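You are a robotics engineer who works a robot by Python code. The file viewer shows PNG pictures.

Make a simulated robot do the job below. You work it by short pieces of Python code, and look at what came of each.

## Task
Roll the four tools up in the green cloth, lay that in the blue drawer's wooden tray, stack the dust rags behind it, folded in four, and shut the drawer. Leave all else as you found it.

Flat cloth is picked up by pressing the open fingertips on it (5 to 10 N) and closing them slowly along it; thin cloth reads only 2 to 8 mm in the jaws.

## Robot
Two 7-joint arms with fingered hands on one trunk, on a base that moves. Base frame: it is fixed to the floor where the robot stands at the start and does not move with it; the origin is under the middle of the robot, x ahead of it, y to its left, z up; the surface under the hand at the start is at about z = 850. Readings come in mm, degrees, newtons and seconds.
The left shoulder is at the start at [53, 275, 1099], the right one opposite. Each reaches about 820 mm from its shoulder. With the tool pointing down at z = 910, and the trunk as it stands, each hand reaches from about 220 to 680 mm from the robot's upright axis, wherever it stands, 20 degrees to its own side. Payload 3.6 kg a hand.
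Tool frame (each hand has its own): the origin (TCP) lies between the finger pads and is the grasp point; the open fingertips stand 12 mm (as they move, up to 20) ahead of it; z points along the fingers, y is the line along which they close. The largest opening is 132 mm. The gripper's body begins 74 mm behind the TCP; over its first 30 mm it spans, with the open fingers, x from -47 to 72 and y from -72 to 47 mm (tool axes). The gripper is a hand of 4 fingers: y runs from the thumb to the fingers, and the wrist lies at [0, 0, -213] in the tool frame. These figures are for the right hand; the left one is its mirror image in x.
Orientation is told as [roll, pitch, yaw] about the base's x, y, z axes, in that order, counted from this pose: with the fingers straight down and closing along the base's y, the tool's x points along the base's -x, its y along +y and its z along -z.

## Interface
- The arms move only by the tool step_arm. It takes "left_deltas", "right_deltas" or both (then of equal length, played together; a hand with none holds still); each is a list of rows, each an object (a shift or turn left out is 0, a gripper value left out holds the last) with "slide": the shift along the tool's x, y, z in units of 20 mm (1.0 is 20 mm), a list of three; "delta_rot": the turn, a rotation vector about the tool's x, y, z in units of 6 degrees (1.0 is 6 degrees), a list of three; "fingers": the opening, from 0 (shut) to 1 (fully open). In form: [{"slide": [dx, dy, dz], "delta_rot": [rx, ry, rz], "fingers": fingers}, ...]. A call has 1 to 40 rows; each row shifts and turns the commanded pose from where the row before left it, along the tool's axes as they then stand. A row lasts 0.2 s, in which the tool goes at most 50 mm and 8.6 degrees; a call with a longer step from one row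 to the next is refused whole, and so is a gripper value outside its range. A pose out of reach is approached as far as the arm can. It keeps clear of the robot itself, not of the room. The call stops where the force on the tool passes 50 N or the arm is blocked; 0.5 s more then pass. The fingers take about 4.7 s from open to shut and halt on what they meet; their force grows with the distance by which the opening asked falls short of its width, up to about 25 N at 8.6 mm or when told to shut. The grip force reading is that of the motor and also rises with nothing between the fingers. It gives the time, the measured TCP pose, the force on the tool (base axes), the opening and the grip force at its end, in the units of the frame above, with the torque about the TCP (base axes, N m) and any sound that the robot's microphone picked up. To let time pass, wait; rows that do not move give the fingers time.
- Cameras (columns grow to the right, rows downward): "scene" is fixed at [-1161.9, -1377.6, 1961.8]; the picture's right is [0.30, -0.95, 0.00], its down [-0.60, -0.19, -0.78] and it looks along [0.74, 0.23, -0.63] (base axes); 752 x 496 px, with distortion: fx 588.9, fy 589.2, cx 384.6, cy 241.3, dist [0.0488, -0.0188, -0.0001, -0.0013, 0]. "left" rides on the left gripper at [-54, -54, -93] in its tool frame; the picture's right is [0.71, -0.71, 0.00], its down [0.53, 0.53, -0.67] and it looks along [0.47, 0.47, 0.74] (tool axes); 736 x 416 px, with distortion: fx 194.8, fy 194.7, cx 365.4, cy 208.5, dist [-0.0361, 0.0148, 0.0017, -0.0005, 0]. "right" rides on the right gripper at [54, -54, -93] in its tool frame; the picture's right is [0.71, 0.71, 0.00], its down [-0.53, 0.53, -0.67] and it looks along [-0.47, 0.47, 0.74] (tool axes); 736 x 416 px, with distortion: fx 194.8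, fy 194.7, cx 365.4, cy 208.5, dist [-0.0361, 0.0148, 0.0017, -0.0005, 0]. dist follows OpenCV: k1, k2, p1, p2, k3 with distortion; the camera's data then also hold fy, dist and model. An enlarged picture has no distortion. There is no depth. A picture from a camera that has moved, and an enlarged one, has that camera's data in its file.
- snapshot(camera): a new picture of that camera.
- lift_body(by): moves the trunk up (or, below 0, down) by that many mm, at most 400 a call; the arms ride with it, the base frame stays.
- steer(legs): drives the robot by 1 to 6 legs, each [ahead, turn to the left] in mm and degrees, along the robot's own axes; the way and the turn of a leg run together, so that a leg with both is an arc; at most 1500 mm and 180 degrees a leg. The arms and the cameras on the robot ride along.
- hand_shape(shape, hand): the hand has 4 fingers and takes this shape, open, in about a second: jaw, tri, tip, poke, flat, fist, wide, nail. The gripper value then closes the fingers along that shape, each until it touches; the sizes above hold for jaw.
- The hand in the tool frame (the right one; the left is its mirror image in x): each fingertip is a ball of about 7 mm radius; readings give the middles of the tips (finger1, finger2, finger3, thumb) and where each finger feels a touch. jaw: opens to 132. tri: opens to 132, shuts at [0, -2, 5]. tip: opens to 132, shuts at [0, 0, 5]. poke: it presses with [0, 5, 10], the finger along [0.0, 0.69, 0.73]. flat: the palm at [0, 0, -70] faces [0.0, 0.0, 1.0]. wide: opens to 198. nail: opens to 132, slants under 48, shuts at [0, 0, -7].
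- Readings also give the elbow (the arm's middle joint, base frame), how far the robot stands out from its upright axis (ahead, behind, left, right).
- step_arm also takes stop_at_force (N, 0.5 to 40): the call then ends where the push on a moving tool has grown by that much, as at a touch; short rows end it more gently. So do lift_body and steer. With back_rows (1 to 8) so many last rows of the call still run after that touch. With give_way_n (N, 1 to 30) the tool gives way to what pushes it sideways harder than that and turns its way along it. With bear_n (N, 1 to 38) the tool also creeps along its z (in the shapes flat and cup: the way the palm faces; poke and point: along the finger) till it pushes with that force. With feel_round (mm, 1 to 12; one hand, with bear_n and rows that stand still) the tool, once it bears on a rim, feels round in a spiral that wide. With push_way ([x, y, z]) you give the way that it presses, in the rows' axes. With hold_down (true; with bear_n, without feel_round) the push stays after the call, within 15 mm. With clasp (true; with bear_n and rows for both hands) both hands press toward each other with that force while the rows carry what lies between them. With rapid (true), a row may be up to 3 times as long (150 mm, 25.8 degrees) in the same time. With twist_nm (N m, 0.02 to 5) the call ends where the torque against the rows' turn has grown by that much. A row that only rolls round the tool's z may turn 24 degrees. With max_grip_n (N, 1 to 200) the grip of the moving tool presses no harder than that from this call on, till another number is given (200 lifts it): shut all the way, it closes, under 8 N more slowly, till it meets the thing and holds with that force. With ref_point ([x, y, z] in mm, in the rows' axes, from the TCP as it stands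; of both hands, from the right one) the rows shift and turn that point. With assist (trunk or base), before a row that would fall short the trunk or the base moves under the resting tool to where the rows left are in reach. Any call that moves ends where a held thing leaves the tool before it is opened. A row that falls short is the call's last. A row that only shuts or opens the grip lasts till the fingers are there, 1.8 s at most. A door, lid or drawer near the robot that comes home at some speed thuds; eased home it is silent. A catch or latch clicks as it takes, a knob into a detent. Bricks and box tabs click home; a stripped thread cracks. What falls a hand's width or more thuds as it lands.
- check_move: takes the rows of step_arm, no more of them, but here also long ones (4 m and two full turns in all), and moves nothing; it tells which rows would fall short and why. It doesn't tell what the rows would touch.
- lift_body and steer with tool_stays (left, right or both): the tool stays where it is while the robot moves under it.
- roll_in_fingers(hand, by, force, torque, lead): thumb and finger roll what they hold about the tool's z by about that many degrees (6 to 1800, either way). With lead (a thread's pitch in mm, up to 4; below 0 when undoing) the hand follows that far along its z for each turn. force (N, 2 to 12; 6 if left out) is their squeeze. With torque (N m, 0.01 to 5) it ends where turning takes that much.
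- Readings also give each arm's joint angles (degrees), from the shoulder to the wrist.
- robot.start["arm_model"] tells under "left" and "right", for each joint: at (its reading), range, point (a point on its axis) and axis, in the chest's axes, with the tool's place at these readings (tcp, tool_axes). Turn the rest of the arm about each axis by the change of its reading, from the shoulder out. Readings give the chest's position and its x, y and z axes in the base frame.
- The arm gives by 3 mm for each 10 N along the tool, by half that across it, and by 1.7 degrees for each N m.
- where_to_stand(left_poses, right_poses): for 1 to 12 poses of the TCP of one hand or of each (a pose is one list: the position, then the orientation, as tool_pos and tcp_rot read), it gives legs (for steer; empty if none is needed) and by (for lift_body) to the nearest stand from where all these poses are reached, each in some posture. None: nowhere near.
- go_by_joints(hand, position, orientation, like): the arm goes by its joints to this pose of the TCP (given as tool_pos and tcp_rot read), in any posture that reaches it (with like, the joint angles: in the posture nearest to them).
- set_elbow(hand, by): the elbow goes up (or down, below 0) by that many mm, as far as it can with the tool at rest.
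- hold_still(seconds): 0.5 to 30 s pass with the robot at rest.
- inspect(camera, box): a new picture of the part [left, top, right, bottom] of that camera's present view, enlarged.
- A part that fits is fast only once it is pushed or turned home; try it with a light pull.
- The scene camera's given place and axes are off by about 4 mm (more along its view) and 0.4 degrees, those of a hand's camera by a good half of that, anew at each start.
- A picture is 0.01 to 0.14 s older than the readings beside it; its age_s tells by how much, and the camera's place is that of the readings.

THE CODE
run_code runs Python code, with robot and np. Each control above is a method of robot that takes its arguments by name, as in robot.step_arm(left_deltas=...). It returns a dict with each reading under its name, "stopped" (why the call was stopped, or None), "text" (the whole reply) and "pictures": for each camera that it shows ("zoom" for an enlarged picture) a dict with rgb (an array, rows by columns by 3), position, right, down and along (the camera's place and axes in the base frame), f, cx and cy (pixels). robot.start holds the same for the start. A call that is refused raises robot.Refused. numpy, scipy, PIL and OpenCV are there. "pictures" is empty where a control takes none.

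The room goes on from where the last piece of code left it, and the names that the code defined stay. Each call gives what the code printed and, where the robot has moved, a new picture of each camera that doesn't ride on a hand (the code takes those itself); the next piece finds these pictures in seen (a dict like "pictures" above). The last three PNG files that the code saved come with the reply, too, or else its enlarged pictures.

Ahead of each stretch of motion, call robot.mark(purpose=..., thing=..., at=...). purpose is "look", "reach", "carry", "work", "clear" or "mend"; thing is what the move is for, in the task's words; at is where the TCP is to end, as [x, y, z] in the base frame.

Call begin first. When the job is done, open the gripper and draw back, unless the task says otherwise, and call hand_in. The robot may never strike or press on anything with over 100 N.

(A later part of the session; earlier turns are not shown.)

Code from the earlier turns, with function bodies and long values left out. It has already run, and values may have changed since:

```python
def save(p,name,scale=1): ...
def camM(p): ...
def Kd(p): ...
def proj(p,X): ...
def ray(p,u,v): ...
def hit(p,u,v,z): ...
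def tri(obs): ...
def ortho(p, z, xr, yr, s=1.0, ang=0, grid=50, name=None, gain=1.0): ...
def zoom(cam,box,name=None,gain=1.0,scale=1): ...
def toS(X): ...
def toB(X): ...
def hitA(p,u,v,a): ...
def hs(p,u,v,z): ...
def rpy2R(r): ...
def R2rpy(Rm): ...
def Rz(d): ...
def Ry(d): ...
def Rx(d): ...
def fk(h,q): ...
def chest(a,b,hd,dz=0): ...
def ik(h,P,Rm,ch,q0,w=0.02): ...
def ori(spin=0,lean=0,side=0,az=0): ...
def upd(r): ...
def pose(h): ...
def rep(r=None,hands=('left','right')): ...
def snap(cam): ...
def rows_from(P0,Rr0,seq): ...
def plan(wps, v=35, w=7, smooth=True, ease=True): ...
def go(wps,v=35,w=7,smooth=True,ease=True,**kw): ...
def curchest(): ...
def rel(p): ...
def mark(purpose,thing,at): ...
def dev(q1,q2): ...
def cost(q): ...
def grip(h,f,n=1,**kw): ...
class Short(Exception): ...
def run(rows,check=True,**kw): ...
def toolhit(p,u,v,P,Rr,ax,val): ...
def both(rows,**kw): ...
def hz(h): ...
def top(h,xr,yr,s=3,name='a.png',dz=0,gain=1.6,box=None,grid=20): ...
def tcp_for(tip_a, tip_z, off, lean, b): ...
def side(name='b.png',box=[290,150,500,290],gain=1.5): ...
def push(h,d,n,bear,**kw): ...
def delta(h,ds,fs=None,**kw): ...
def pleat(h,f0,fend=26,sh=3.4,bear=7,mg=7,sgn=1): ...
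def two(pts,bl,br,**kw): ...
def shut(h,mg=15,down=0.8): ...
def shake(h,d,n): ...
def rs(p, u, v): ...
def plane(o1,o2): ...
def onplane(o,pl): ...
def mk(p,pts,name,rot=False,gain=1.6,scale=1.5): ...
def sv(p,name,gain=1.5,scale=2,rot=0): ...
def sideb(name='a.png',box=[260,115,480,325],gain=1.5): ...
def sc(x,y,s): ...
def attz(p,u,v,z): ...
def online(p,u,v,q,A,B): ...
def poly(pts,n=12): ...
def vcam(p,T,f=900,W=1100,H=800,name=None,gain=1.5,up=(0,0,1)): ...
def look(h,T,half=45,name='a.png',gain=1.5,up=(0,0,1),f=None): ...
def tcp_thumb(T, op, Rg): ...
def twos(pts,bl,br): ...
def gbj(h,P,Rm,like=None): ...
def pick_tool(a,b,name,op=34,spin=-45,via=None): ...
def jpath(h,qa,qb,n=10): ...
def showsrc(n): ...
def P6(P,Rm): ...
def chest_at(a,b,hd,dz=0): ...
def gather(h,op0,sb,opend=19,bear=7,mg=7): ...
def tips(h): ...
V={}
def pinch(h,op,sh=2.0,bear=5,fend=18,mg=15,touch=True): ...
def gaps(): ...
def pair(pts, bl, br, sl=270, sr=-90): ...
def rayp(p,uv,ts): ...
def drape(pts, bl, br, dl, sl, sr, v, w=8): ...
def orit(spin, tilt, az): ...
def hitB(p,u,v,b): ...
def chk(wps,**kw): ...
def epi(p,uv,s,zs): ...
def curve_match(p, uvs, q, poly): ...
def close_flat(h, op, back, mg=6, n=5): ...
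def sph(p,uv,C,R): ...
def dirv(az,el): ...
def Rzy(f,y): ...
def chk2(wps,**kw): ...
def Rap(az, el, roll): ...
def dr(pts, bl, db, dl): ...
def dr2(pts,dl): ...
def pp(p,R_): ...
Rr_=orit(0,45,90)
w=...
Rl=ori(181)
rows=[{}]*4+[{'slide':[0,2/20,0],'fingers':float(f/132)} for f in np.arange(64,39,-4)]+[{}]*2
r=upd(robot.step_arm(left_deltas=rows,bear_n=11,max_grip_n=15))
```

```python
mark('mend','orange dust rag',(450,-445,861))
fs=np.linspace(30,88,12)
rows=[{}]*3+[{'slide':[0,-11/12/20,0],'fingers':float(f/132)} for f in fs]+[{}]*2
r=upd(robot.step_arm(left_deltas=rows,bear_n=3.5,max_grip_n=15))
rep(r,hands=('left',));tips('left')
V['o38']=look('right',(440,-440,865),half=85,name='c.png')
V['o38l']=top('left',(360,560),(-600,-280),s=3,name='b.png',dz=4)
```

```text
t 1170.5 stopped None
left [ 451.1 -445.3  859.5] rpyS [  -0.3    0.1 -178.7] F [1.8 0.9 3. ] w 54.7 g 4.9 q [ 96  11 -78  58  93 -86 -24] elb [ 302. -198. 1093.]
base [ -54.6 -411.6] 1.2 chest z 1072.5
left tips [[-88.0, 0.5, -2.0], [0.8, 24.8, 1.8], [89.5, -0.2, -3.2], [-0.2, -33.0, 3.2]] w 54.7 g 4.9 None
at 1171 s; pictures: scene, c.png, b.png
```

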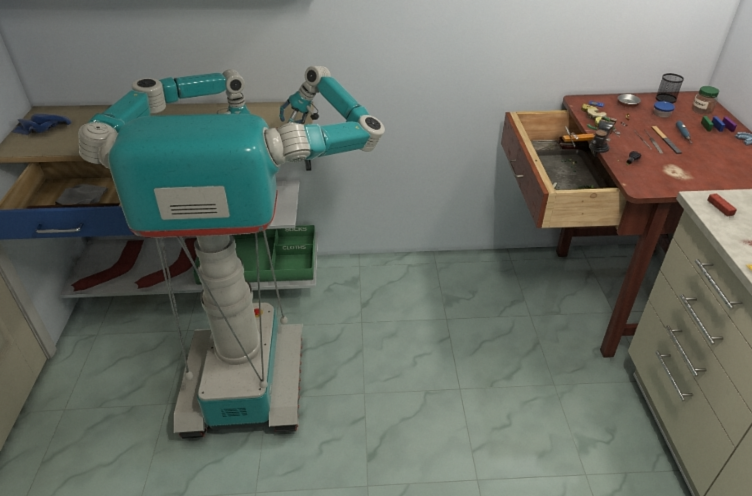

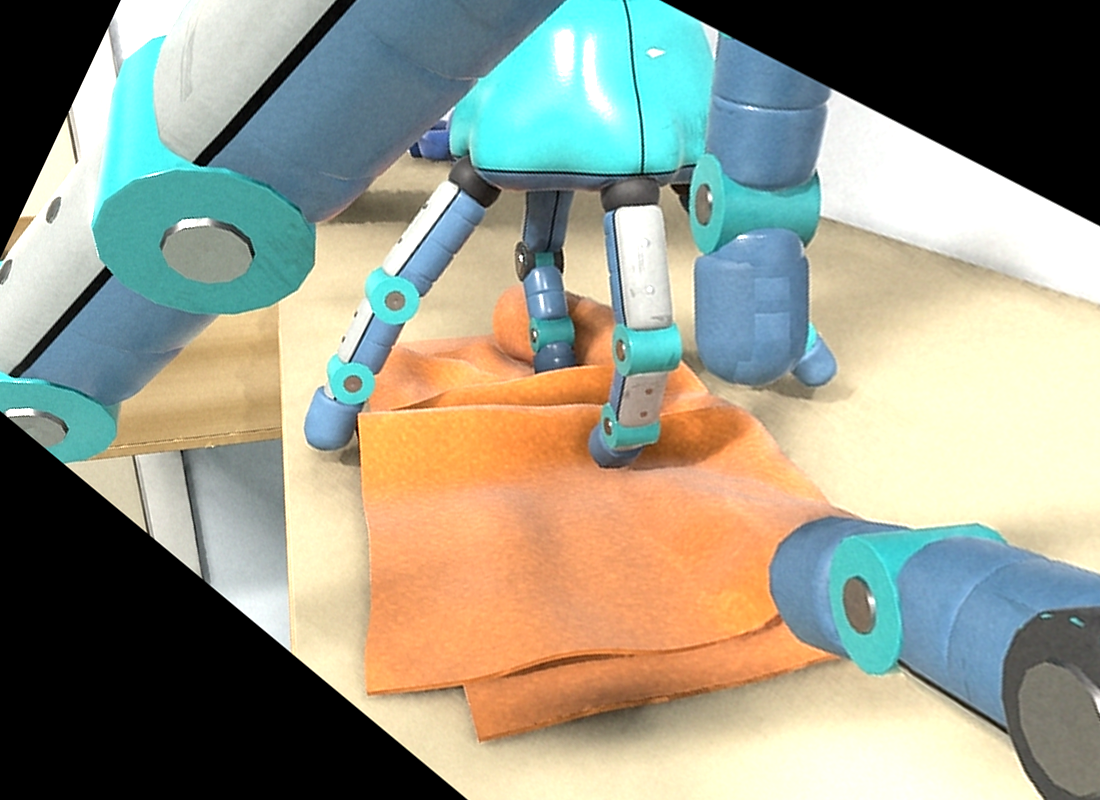

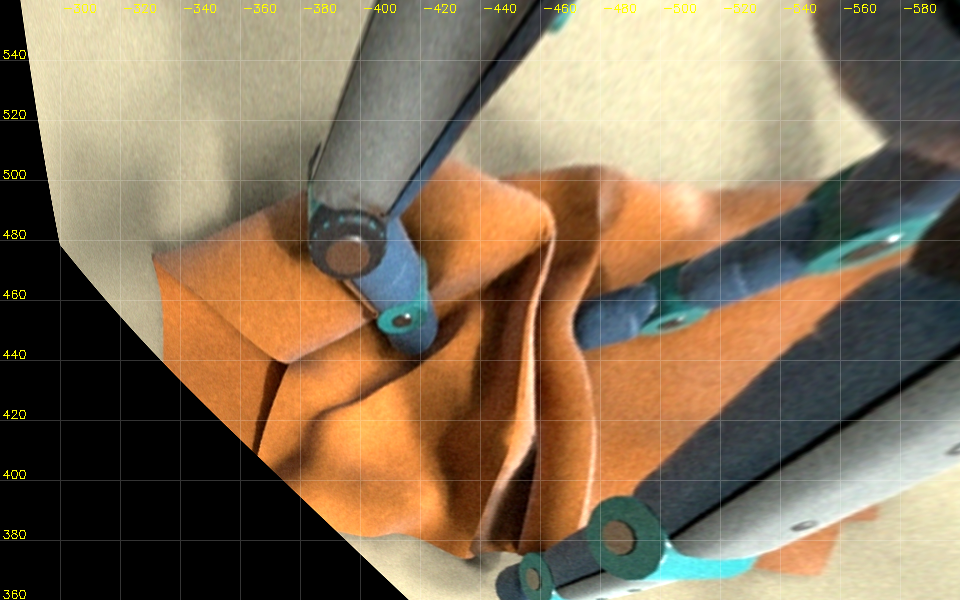

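```python
p=V['o38']
print([hs(p,*uv,855).round() for uv in [(367,694),(463,686),(480,741),(640,655),(650,700),(780,618),(800,668)]])
mark('mend','orange dust rag',(432,-346,862))
Rl=orit(180,20,270);Rr_=orit(0,35,90)
w={'left':[((450,-443,900),ori(181),30),((436,-345,905),Rl,0),((434,-338,885),Rl,0)],
   'right':[((425,-612,925),Rr_,0),((433,-580,900),Rr_,0),((434,-574,888),Rr_,0)]}
r=go(w,v=[14,18,10],w=6,max_grip_n=6)
rep(r);tips('left');tips('right')
V['o39']=look('right',(430,-540,860),half=110,name='a.png')
V['o39l']=top('left',(360,560),(-600,-280),s=3,name='b.png',dz=2)
```

```text
[array([ 365., -564.,  855.]), array([ 385., -567.,  855.]), array([ 385., -584.,  855.]), array([ 424., -568.,  855.]), array([ 421., -582.,  855.]), array([ 461., -564.,  855.]), array([ 456., -581.,  855.])]
t 1174.2 stopped None
left [ 434.3 -338.3  884.1] rpyS [ 20.2   0.  180. ] F [ 1.8 -0.   0.6] w 0.0 g 3.2 q [ 82  42 -67  92  96 -74 -26] elb [ 285.  -17. 1075.]
right [ 434.1 -573.6  888. ] rpyS [35.  -0.1 -0. ] F [-1.   0.5  1.7] w 0.0 g 3.6 q [ 52  50 -32 100  93 -84 -40] elb [ 228. -878.  970.]
base [ -54.6 -411.6] 1.2 chest z 1072.2
left tips [[-88.0, 0.5, -2.0], [0.2, 3.7, 5.8], [88.4, 0.1, -2.6], [-0.3, -6.8, 5.0]] w 0.0 g 3.2 None
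right tips [[86.2, 0.2, -2.3], [0.7, 4.9, 5.1], [-87.2, 0.3, -0.9], [-0.3, -5.6, 5.6]] w 0.0 g 3.6 None
at 1174 s; pictures: scene, a.png, b.png
```

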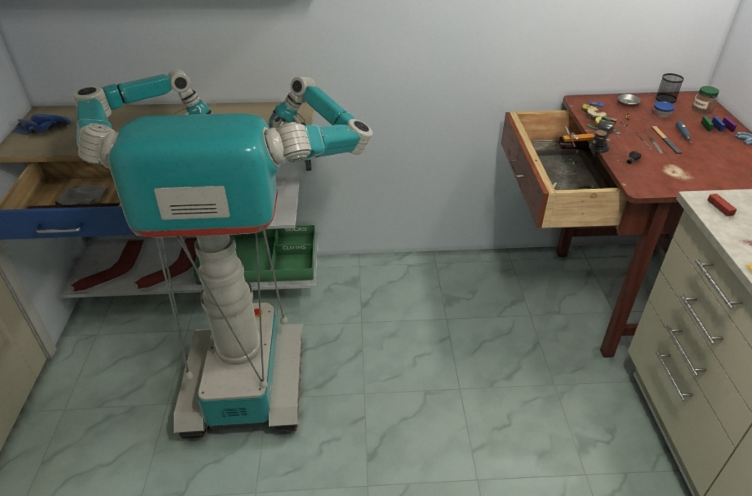

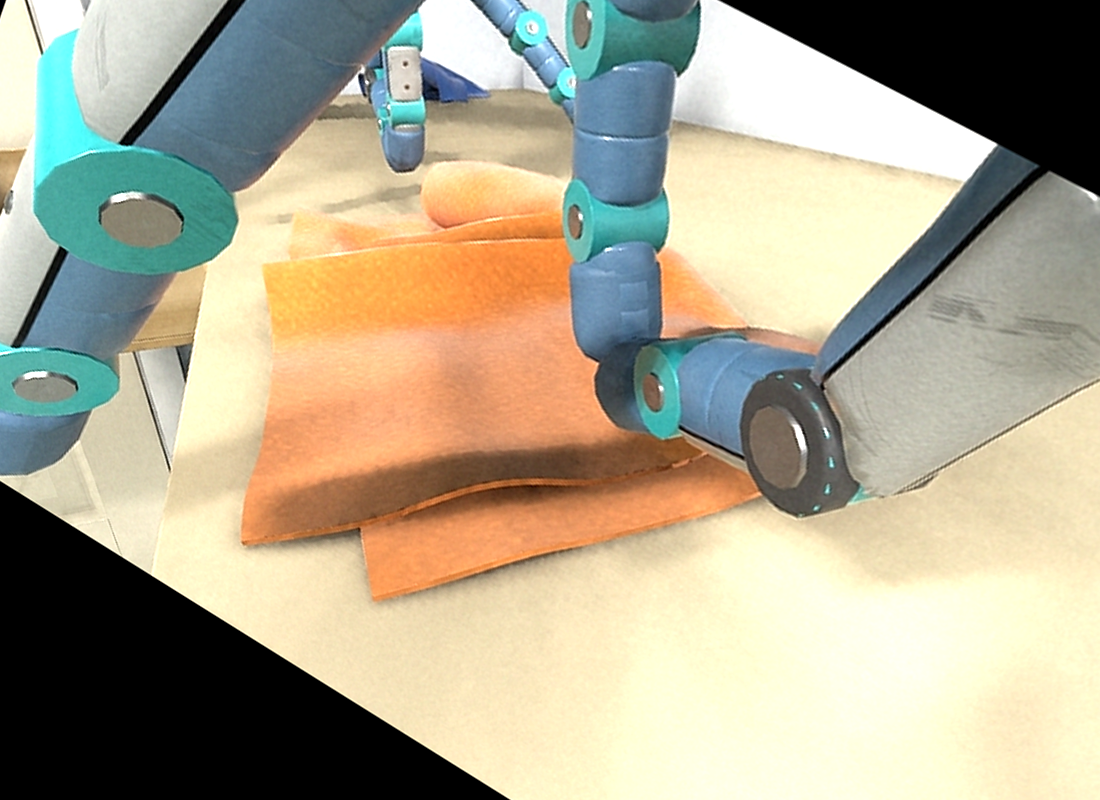

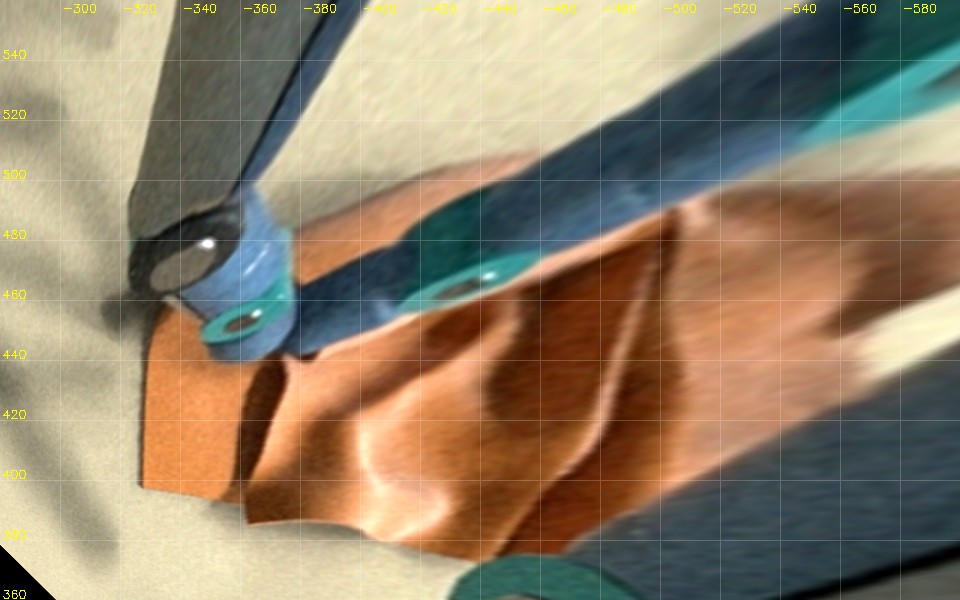

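```python
w={'left':[((426,-342,867),None,None)],'right':[((430,-575,872),None,None)]}
r=go(w,v=10)
r=upd(robot.step_arm(**plan({'left':[((426,-342,860.3),None,None)],'right':[((430,-575,865.6),None,None)]},v=2)))
rep(r)
```

```text
t 1177.0 stopped None
left [ 426.2 -341.9  860.7] rpyS [ 20.1   0.  180. ] F [1.3 1.2 3.4] w 0.0 g 6.5 q [ 80  42 -68  94  94 -72 -25] elb [ 284.  -16. 1062.]
right [ 429.2 -575.2  866.8] rpyS [35.  -0.2  0. ] F [-0.3 -0.4  3.7] w 0.0 g 5.6 q [ 49  50 -32 100  91 -82 -41] elb [ 219. -881.  959.]
base [ -54.6 -411.6] 1.2 chest z 1072.3
at 1177 s; pictures: scene
```

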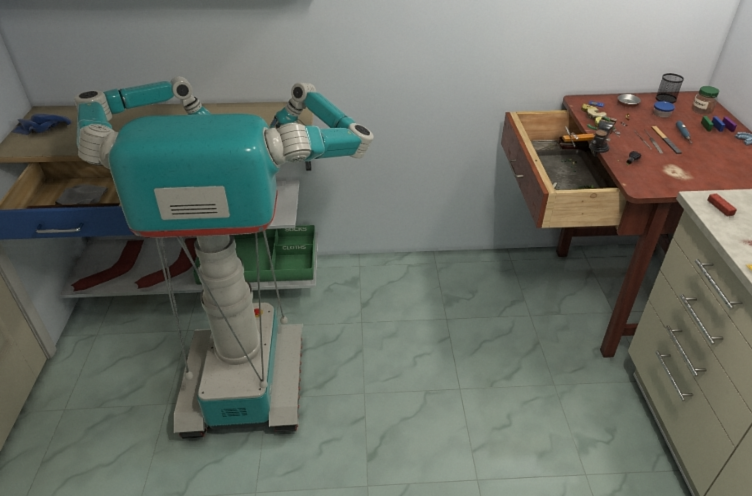

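```python
mark('mend','orange dust rag',(358,-342,861))
r=go({'left':[((358,-342,860.3),None,None)],'right':[((370,-575,866.2),None,None)]},v=9)
rep(r)
V['o40']=look('right',(370,-500,860),half=110,name='a.png')
V['o40l']=top('left',(290,490),(-600,-280),s=3,name='b.png',dz=2)
```

```text
t 1179.2 stopped None
left [ 358.9 -341.8  861.4] rpyS [ 20.3   0.1 180. ] F [ 3.6 -0.3  3.8] w 0.0 g 5.9 q [ 79  46 -70 111  90 -70 -12] elb [ 273.    9. 1066.]
right [ 370.4 -574.9  866.1] rpyS [35.  -0.2  0. ] F [0.1 0.9 3.8] w 0.0 g 6.0 q [ 43  54 -30 115  91 -80 -33] elb [ 190. -906.  953.]
base [ -54.6 -411.6] 1.2 chest z 1072.7
at 1179 s; pictures: scene, a.png, b.png
```

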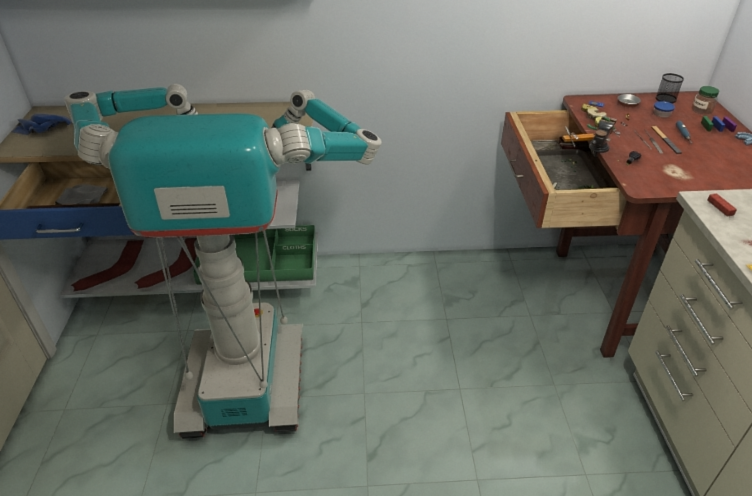

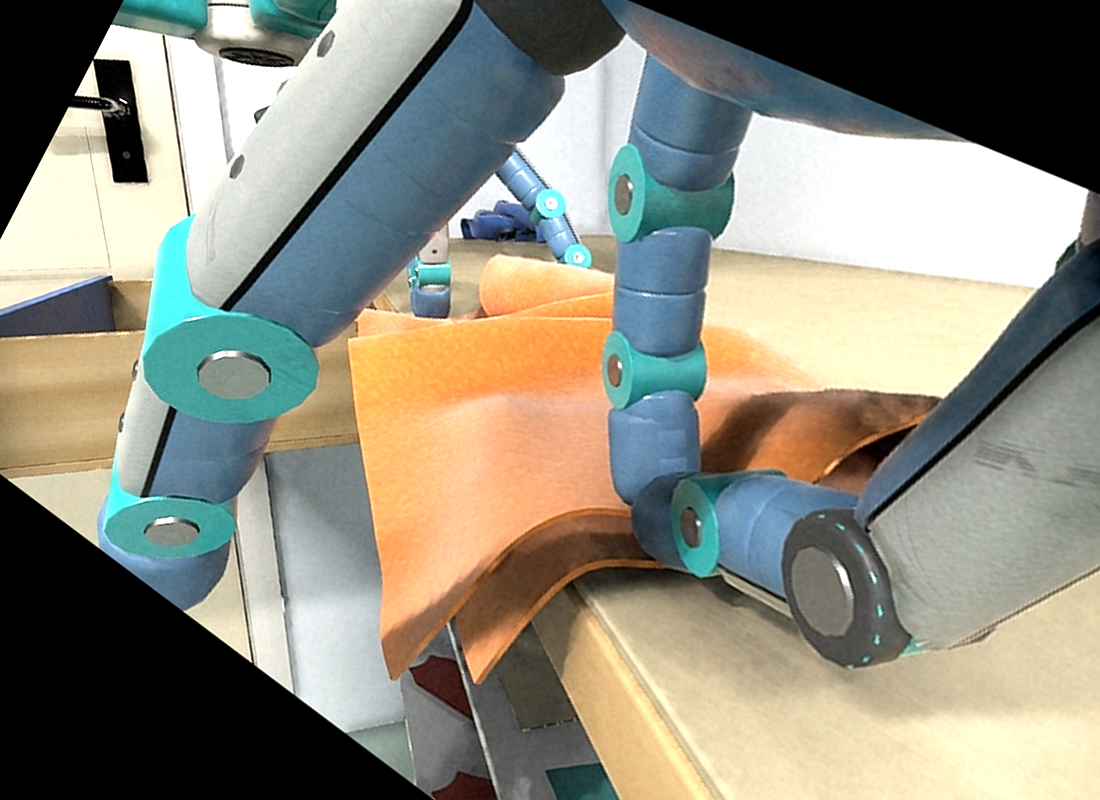

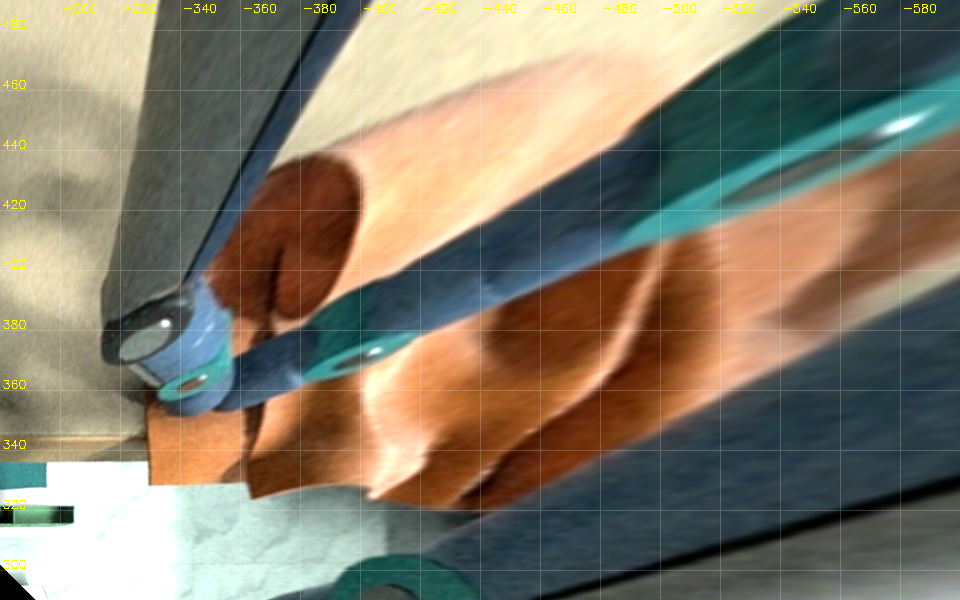

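```python
mark('mend','orange dust rag',(366,-350,861))
w={'left':[((360,-350,880),None,None),((360,-383,880),None,None),((360,-384,866),None,None),((360,-384,861.2),None,None)],
   'right':[((370,-570,884),None,None),((368,-547,884),None,None),((368,-546,872),None,None),((368,-546,867.2),None,None)]}
r=go(w,v=[14,16,10,3],smooth=True)
rep(r)
r=go({'left':[((364,-349,861.2),None,None)],'right':[((380,-564,867.2),None,None)]},v=6)
rep(r)
V['o41']=look('right',(380,-500,860),half=110,name='a.png')
V['o41l']=top('left',(290,490),(-600,-280),s=3,name='b.png',dz=2)
```

```text
t 1181.2 stopped None
left [ 359.  -384.2  861.5] rpyS [ 20.2   0.  180. ] F [1.6 1.  3.6] w 0.0 g 5.6 q [ 81  39 -70 107  88 -70  -9] elb [ 289.  -29. 1063.]
right [ 367.7 -545.5  867.2] rpyS [35.  -0.2  0. ] F [-0.5 -0.2  3. ] w 0.0 g 6.2 q [ 46  51 -33 116  88 -80 -29] elb [ 206. -889.  949.]
base [ -54.6 -411.6] 1.2 chest z 1072.7
t 1183.2 stopped None
left [ 363.6 -350.5  861.4] rpyS [ 20.4   0.  180. ] F [ 2.3 -1.8  3.4] w 0.0 g 5.9 q [ 79  45 -69 109  90 -70 -12] elb [ 277.    0. 1063.]
right [ 379.5 -563.8  867.2] rpyS [35.  -0.1  0.1] F [-1.1  1.5  3. ] w 0.0 g 5.9 q [ 45  52 -31 113  90 -81 -33] elb [ 201. -896.  953.]
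base [ -54.6 -411.6] 1.2 chest z 1072.7
at 1183 s; pictures: scene, a.png, b.png
```

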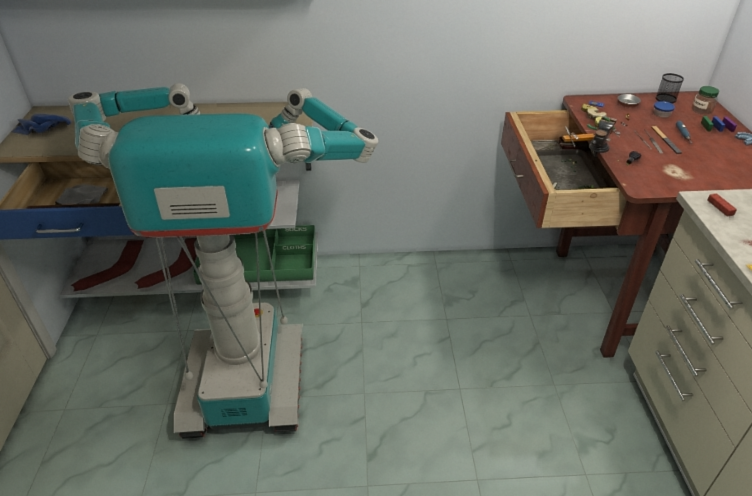

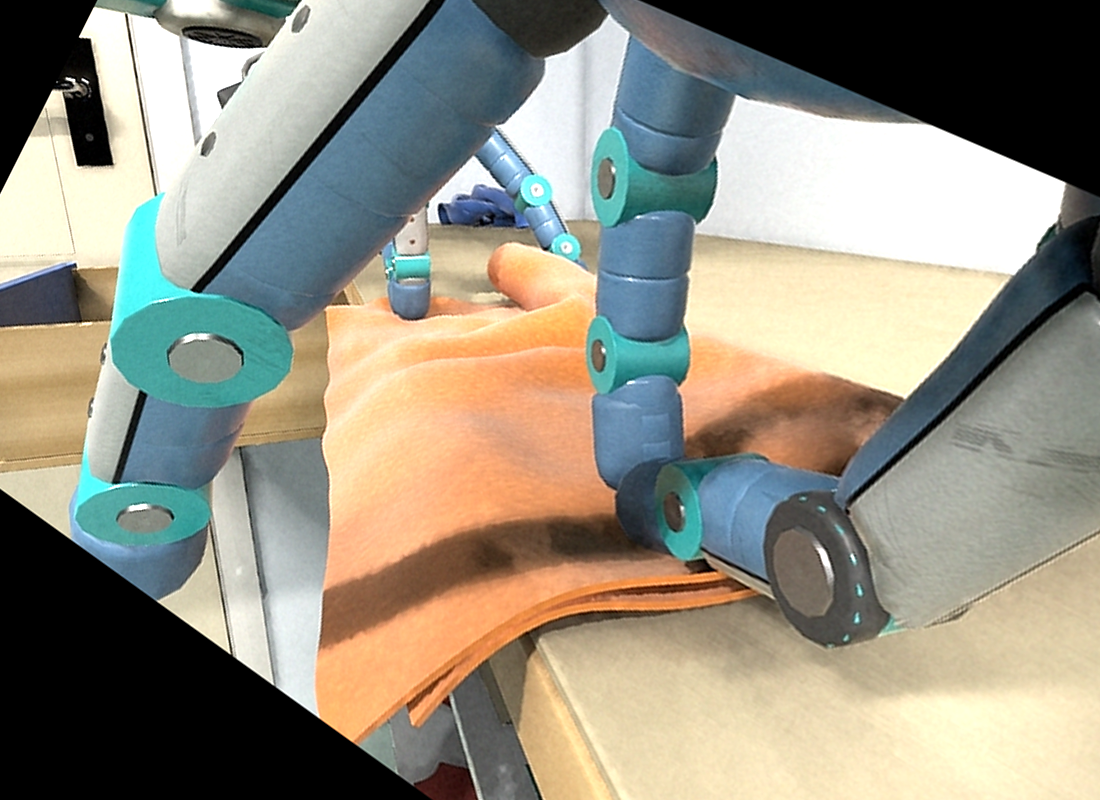

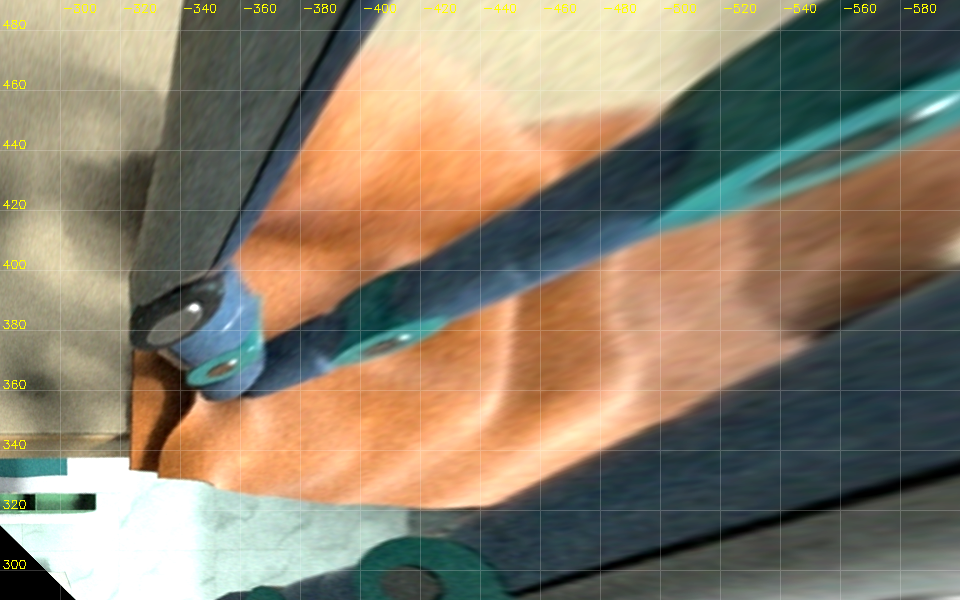

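```python
Lup=[((366,-350,885),None,None),((390,-330,960),ori(181),46),((390,-330,960),None,None),((390,-330,960),None,None),((390,-330,960),None,None),((390,-330,960),None,None)]
for az in (10,20,30,40):
    RR=Rap(az,-36,0)
    tt=lambda T:tcp_thumb(T,40,RR)
    Rp=[((378,-566,890),None,None),((315,-520,895),Rap((az+90)/2,-42,0),40),(tt((305,-460,840)),RR,40),(tt((333,-455,838)),RR,40),(tt((336,-455,872)),RR,40),(tt((385,-455,886)),RR,40)]
    print(az,chk2({'left':Lup,'right':Rp},v=18,w=7))
```

```text
10 (21, 'right hand would fall short: row 8, 9, 10, 11, 12, 13, 14 (row 8: joint 4 at its end (1 is at the shoulder); short by 7.0 mm and 4.0 degrees; another posture of the arm reaches the last pose; with assist the robot looks for a place from which the rows are in reach)')
20 (20, 'right hand would fall short: row 8, 9, 10, 11, 12, 13 (row 8: joint 4 at its end (1 is at the shoulder); short by 5.0 mm and 3.0 degrees; another posture of the arm reaches the last pose; with assist the robot looks for a place from which the rows are in reach)')
30 (18, 'right hand would fall short: row 8, 9, 10, 11 (row 8: joint 4 at its end (1 is at the shoulder); short by 14.0 mm and 6.0 degrees; another posture of the arm reaches the last pose; with assist the robot looks for a place from which the rows are in reach)')
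40 (18, 'every row is in reach')
at 1183 s; pictures: scene
```

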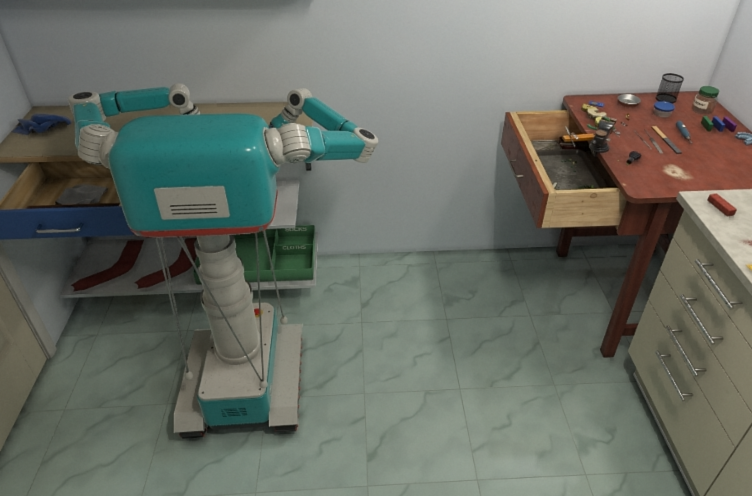

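```python
RR=Rap(40,-36,-8);tt=lambda T,R_=None:tcp_thumb(T,40,RR if R_ is None else R_)
mark('mend','orange dust rag',tt((333,-455,834)))
Lup=[((366,-350,888),None,None),((385,-335,950),ori(181),46),((395,-335,965),None,None),((395,-335,965),None,None)]
Rp=[((378,-566,892),None,None),((315,-520,897),Rap(65,-42,-4),40),(tt((303,-464,838)),RR,40),(tt((331,-456,834)),RR,40)]
print(chk2({'left':Lup,'right':Rp},v=[14,20,16,10],w=7))
r=go({'left':Lup,'right':Rp},v=[14,20,16,10],w=7)
rep(r);tips('right')
V['o42']=look('right',(345,-450,850),half=90,name='a.png')
V['o42l']=top('left',(290,490),(-600,-280),s=3,name='b.png',dz=4)
```

```text
(15, "right hand would fall short: row 9, 10, 11 (row 9: the arm would meet the robot's body; short by 4.0 mm and 1.0 degrees; another posture of the arm reaches the last pose; with assist the robot looks for a place from which the rows are in reach)")
Traceback (most recent call last):
  File "code353", line 6, in <module>
    r=go({'left':Lup,'right':Rp},v=[14,20,16,10],w=7)
  File "code11", line 47, in go
    def go(wps,v=35,w=7,smooth=True,ease=True,**kw): return run(plan(wps,v,w,smooth,ease),**kw)
                                                            ~~~^^^^^^^^^^^^^^^^^^^^^^^^^^^^^^^^
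  File "code21", line 9, in run
    if 'every row is in reach' not in t or 'fall short' in t: raise Short(t)
                                                              ^^^^^^^^^^^^^^
Short: right hand would fall short: row 9, 10, 11 (row 9: the arm would meet the robot's body; short by 4.0 mm and 1.0 degrees; another posture of the arm reaches the last pose; with assist the robot looks for a place from which the rows are in reach)
left fingertips at the last pose, as now bent (base frame): [[417.0, -202.0, 960.0], [489.0, -179.0, 958.0], [557.0, -147.0, 960.0], [487.0, -171.0, 959.0]]
right fingertips at the last pose, as now bent (base frame): [[408.0, -264.0, 847.0], [476.0, -292.0, 859.0], [544.0, -327.0, 864.0], [474.0, -298.0, 852.0]]
at 1183 s; pictures: scene
```

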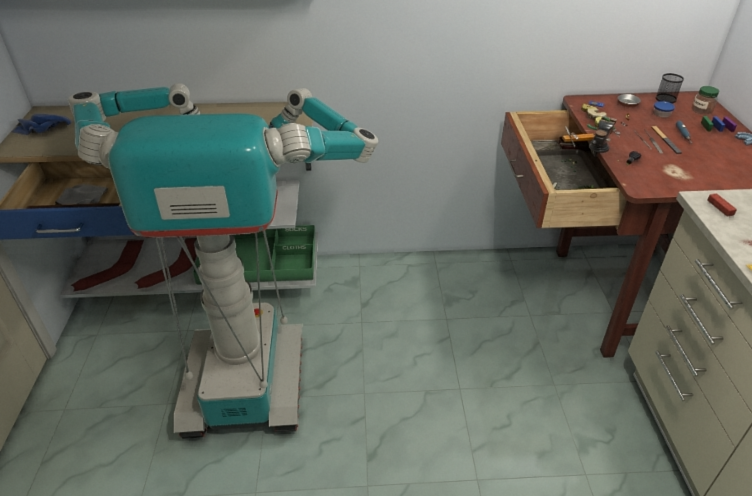

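```python
RR=Rap(44,-36,-8);R1=Rap(54,-38,-8)
Rp=[((378,-566,892),None,None),((320,-520,897),Rap(70,-42,-4),40),(tt((306,-468,838),R1),R1,40),(tt((331,-456,834)),RR,40)]
print(chk2({'left':Lup,'right':Rp},v=[14,20,16,10],w=7))
r=go({'left':Lup,'right':Rp},v=[14,20,16,10],w=7)
rep(r);tips('right')
V['o42']=look('right',(345,-450,850),half=90,name='a.png')
V['o42l']=top('left',(290,490),(-600,-280),s=3,name='b.png',dz=4)
```

```text
(15, 'every row is in reach')
t 1186.7 stopped None
left [ 395.5 -333.7  963.1] rpyS [   0.    -0.1 -178.9] F [ 1.8 -0.1  0.5] w 44.6 g 0.0 q [ 99  38 -71  93 101 -94 -14] elb [ 294.  -64. 1152.]
right [ 338.  -444.3  857.9] rpyS [ 53.6  -6.6 -41.4] F [-1.   0.6  2.8] w 39.6 g 0.0 q [ 32  29 -44 138  20 -80  24] elb [ 164. -807.  836.]
base [ -54.6 -411.6] 1.2 chest z 1072.0
right tips [[96.9, 0.3, -10.1], [-0.3, 27.7, 4.8], [-96.4, 0.3, -9.2], [0.0, -27.2, 5.7]] w 39.6 g 0.0 None
at 1187 s; pictures: scene, a.png, b.png
```

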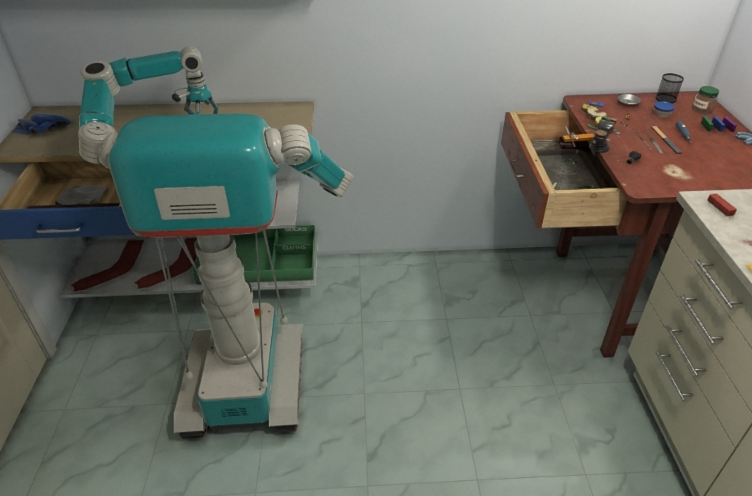

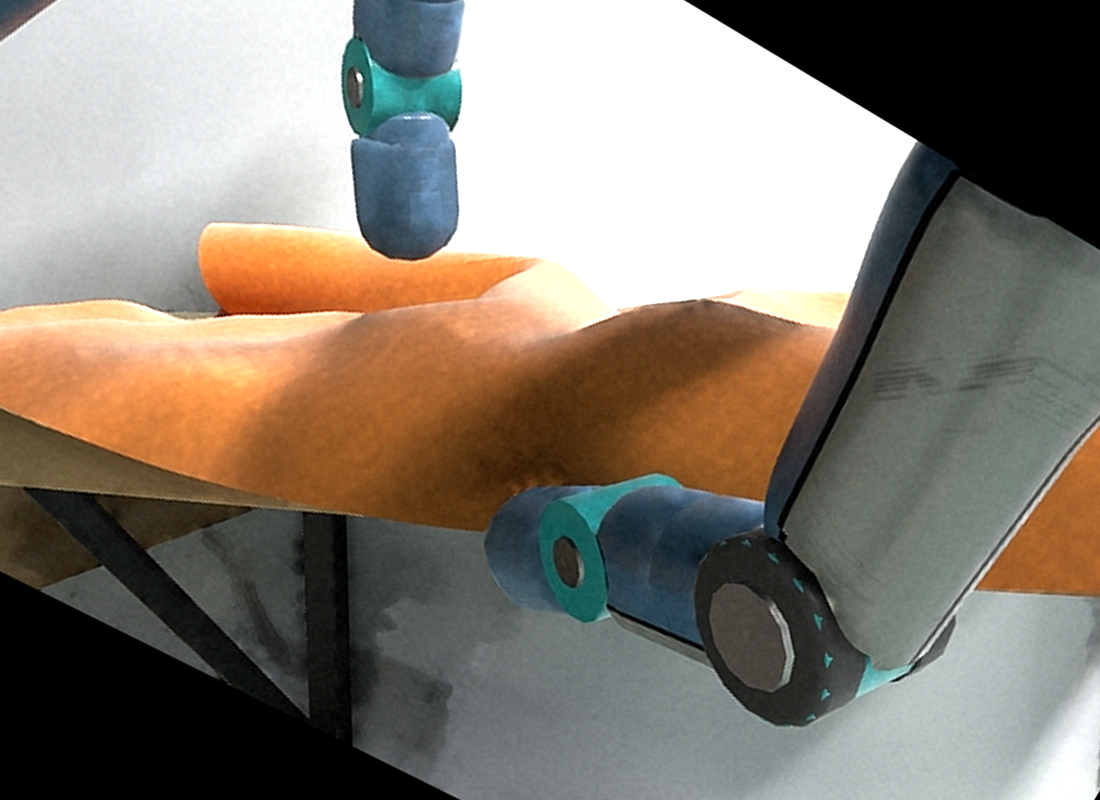

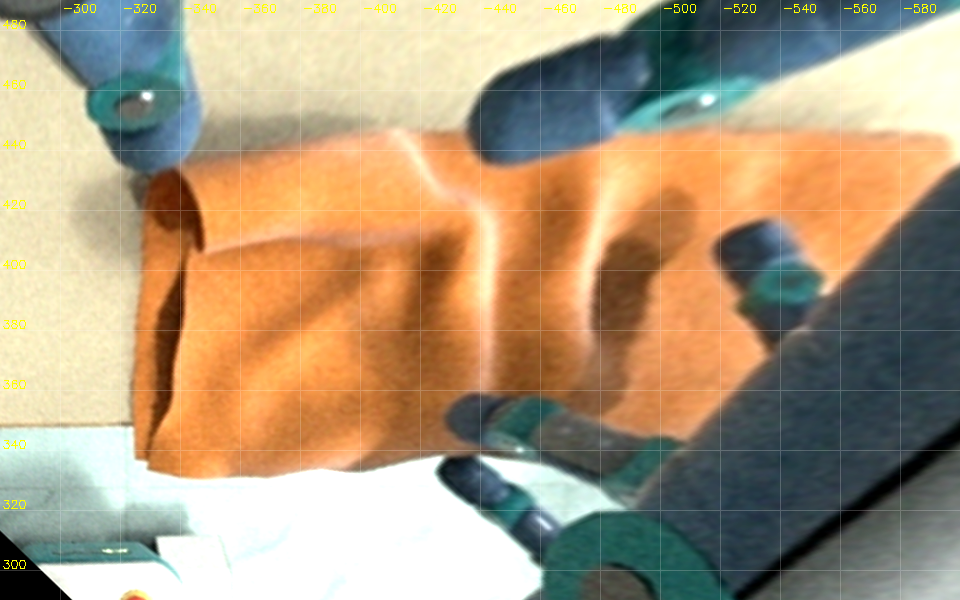

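```python
RR=Rap(44,-36,-11)
r=go({'right':[(tcp_thumb((324,-460,822),72,RR),RR,72)]},v=3)
r=grip('right',72,1)
r=go({'right':[(tcp_thumb((336,-455,821),72,RR),RR,72),(tcp_thumb((337,-455,842),72,RR),RR,72)]},v=7)
rep(r,hands=('right',));tips('right')
V['o43']=look('right',(345,-450,850),half=90,name='a.png')
V['o43l']=look('left',(345,-450,850),half=50,name='b.png')
```

```text
t 1189.8 stopped None
right [ 346.4 -434.2  878.6] rpyS [ 53.5  -9.  -39.4] F [-1.   0.6  2.8] w 71.6 g 0.1 q [ 37  28 -44 138  22 -83  23] elb [ 187. -795.  849.]
base [ -54.6 -411.6] 1.2 chest z 1072.0
right tips [[96.9, 0.3, -10.1], [0.3, 41.7, 5.6], [-96.4, 0.3, -9.2], [-0.1, -42.9, 5.1]] w 71.6 g 0.1 None
at 1190 s; pictures: scene, a.png, b.png
```

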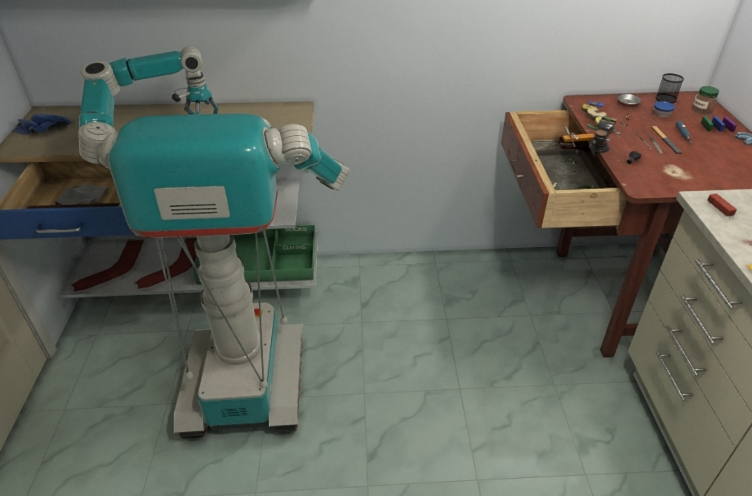

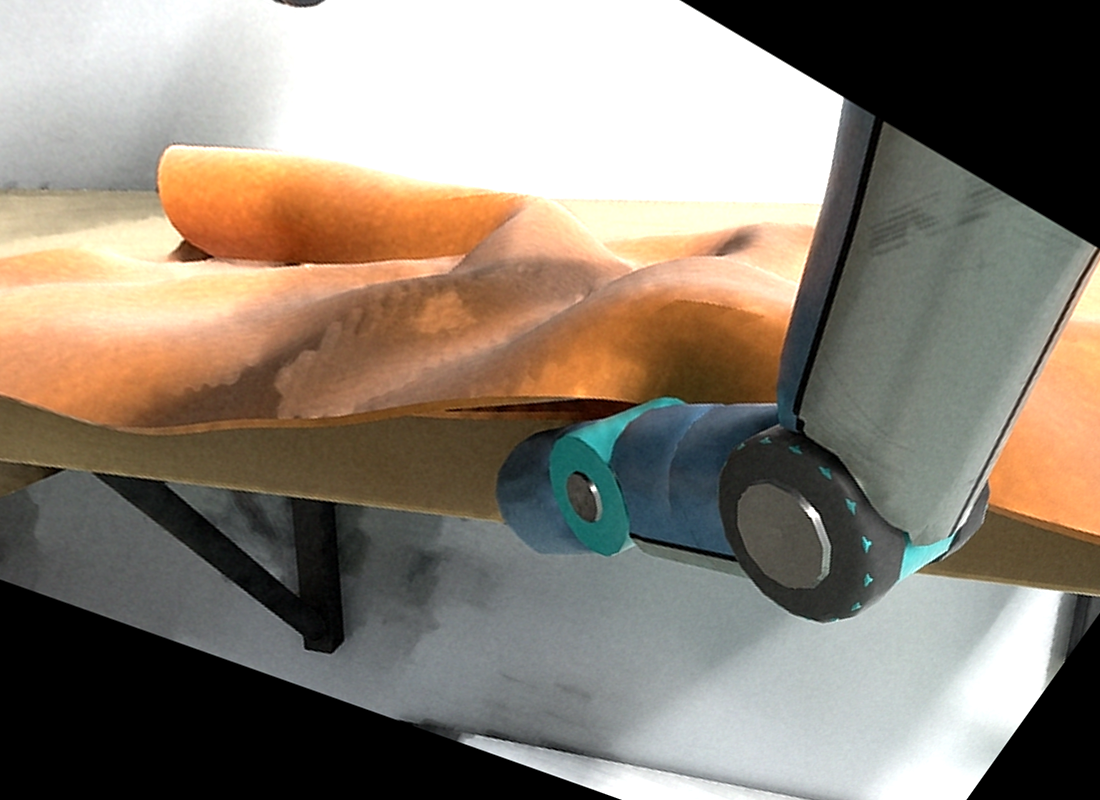

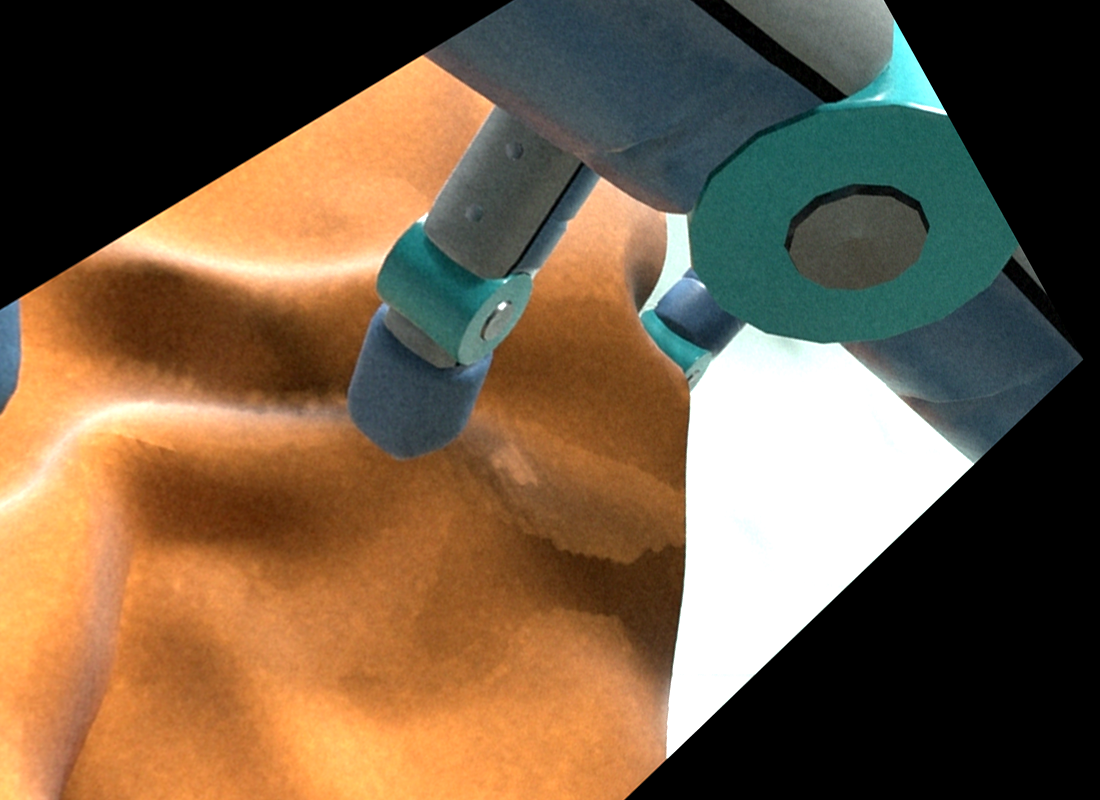

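```python
def T2(T,az,ro=-6): R_=Rap(az,-36,ro);return (tcp_thumb(T,72,R_),R_,None)
Rp=[T2((338,-455,862),42,-10),T2((352,-456,866),36),T2((375,-457,869),26,-2)]
print(chk2({'right':Rp+[T2((392,-458,890),20,0)]},v=7,w=5))
r=go({'right':Rp},v=7,w=5,smooth=False)
rep(r,hands=('right',));tips('right')
V['o44']=look('right',(370,-452,868),half=100,name='a.png')
V['o44l']=top('left',(290,490),(-600,-280),s=3,name='b.png',dz=4)
```

```text
(15, 'every row is in reach')
t 1192.4 stopped None
right [ 394.7 -446.9  905.7] rpyS [ 53.8  -1.7 -62.9] F [-1.1  0.5  3.1] w 71.6 g 0.1 q [ 41  18 -40 132  11 -97  38] elb [ 207. -741.  848.]
base [ -54.6 -411.6] 1.2 chest z 1072.0
right tips [[96.9, 0.3, -10.1], [0.3, 41.7, 5.6], [-96.4, 0.3, -9.2], [-0.1, -42.9, 5.1]] w 71.6 g 0.1 None
at 1192 s; pictures: scene, a.png, b.png
```

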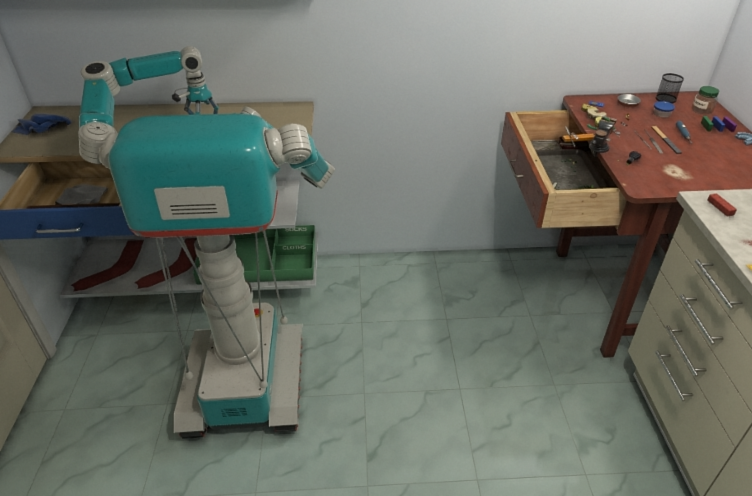

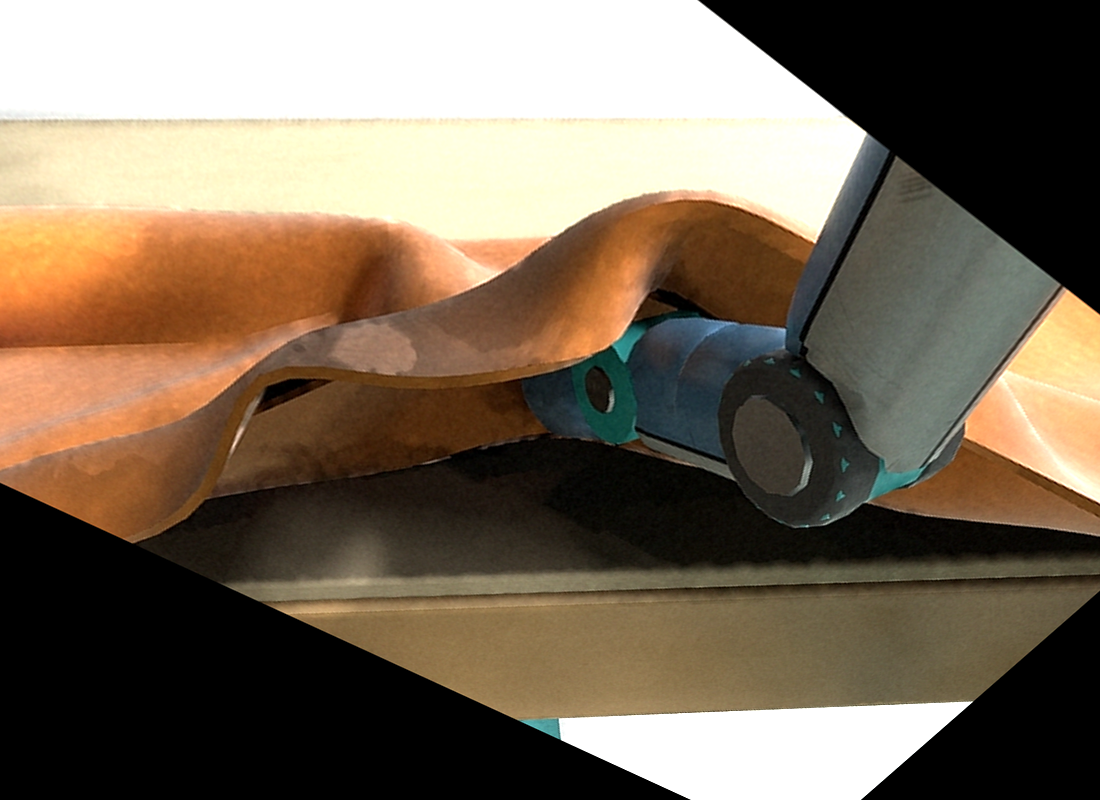

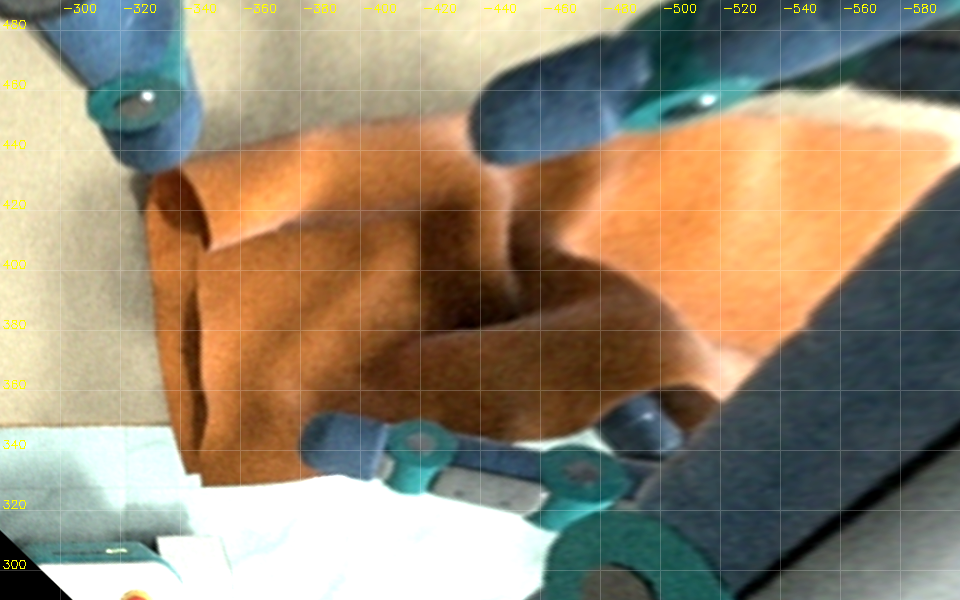

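```python
rep();tips('right')
look('right',(385,-458,865),half=70,name='a.png')
look('left',(385,-458,865),half=70,name='b.png')
sv(snap('scene'),'c.png',gain=1.2,scale=2)
```

```text
t 1192.4 stopped None
left [ 395.4 -333.9  963. ] rpyS [   0.    -0.1 -178.9] F [ 1.7 -0.1  0.4] w 44.6 g 0.0 q [ 99  38 -71  93 101 -94 -14] elb [ 294.  -64. 1152.]
right [ 394.7 -446.9  905.7] rpyS [ 53.8  -1.7 -62.9] F [-1.1  0.5  3.1] w 71.6 g 0.1 q [ 41  18 -40 132  11 -97  38] elb [ 207. -741.  848.]
base [ -54.6 -411.6] 1.2 chest z 1072.0
right tips [[96.9, 0.3, -10.1], [0.3, 41.7, 5.6], [-96.4, 0.3, -9.2], [-0.1, -42.9, 5.1]] w 71.6 g 0.1 None
at 1192 s; pictures: a.png, b.png, c.png
```

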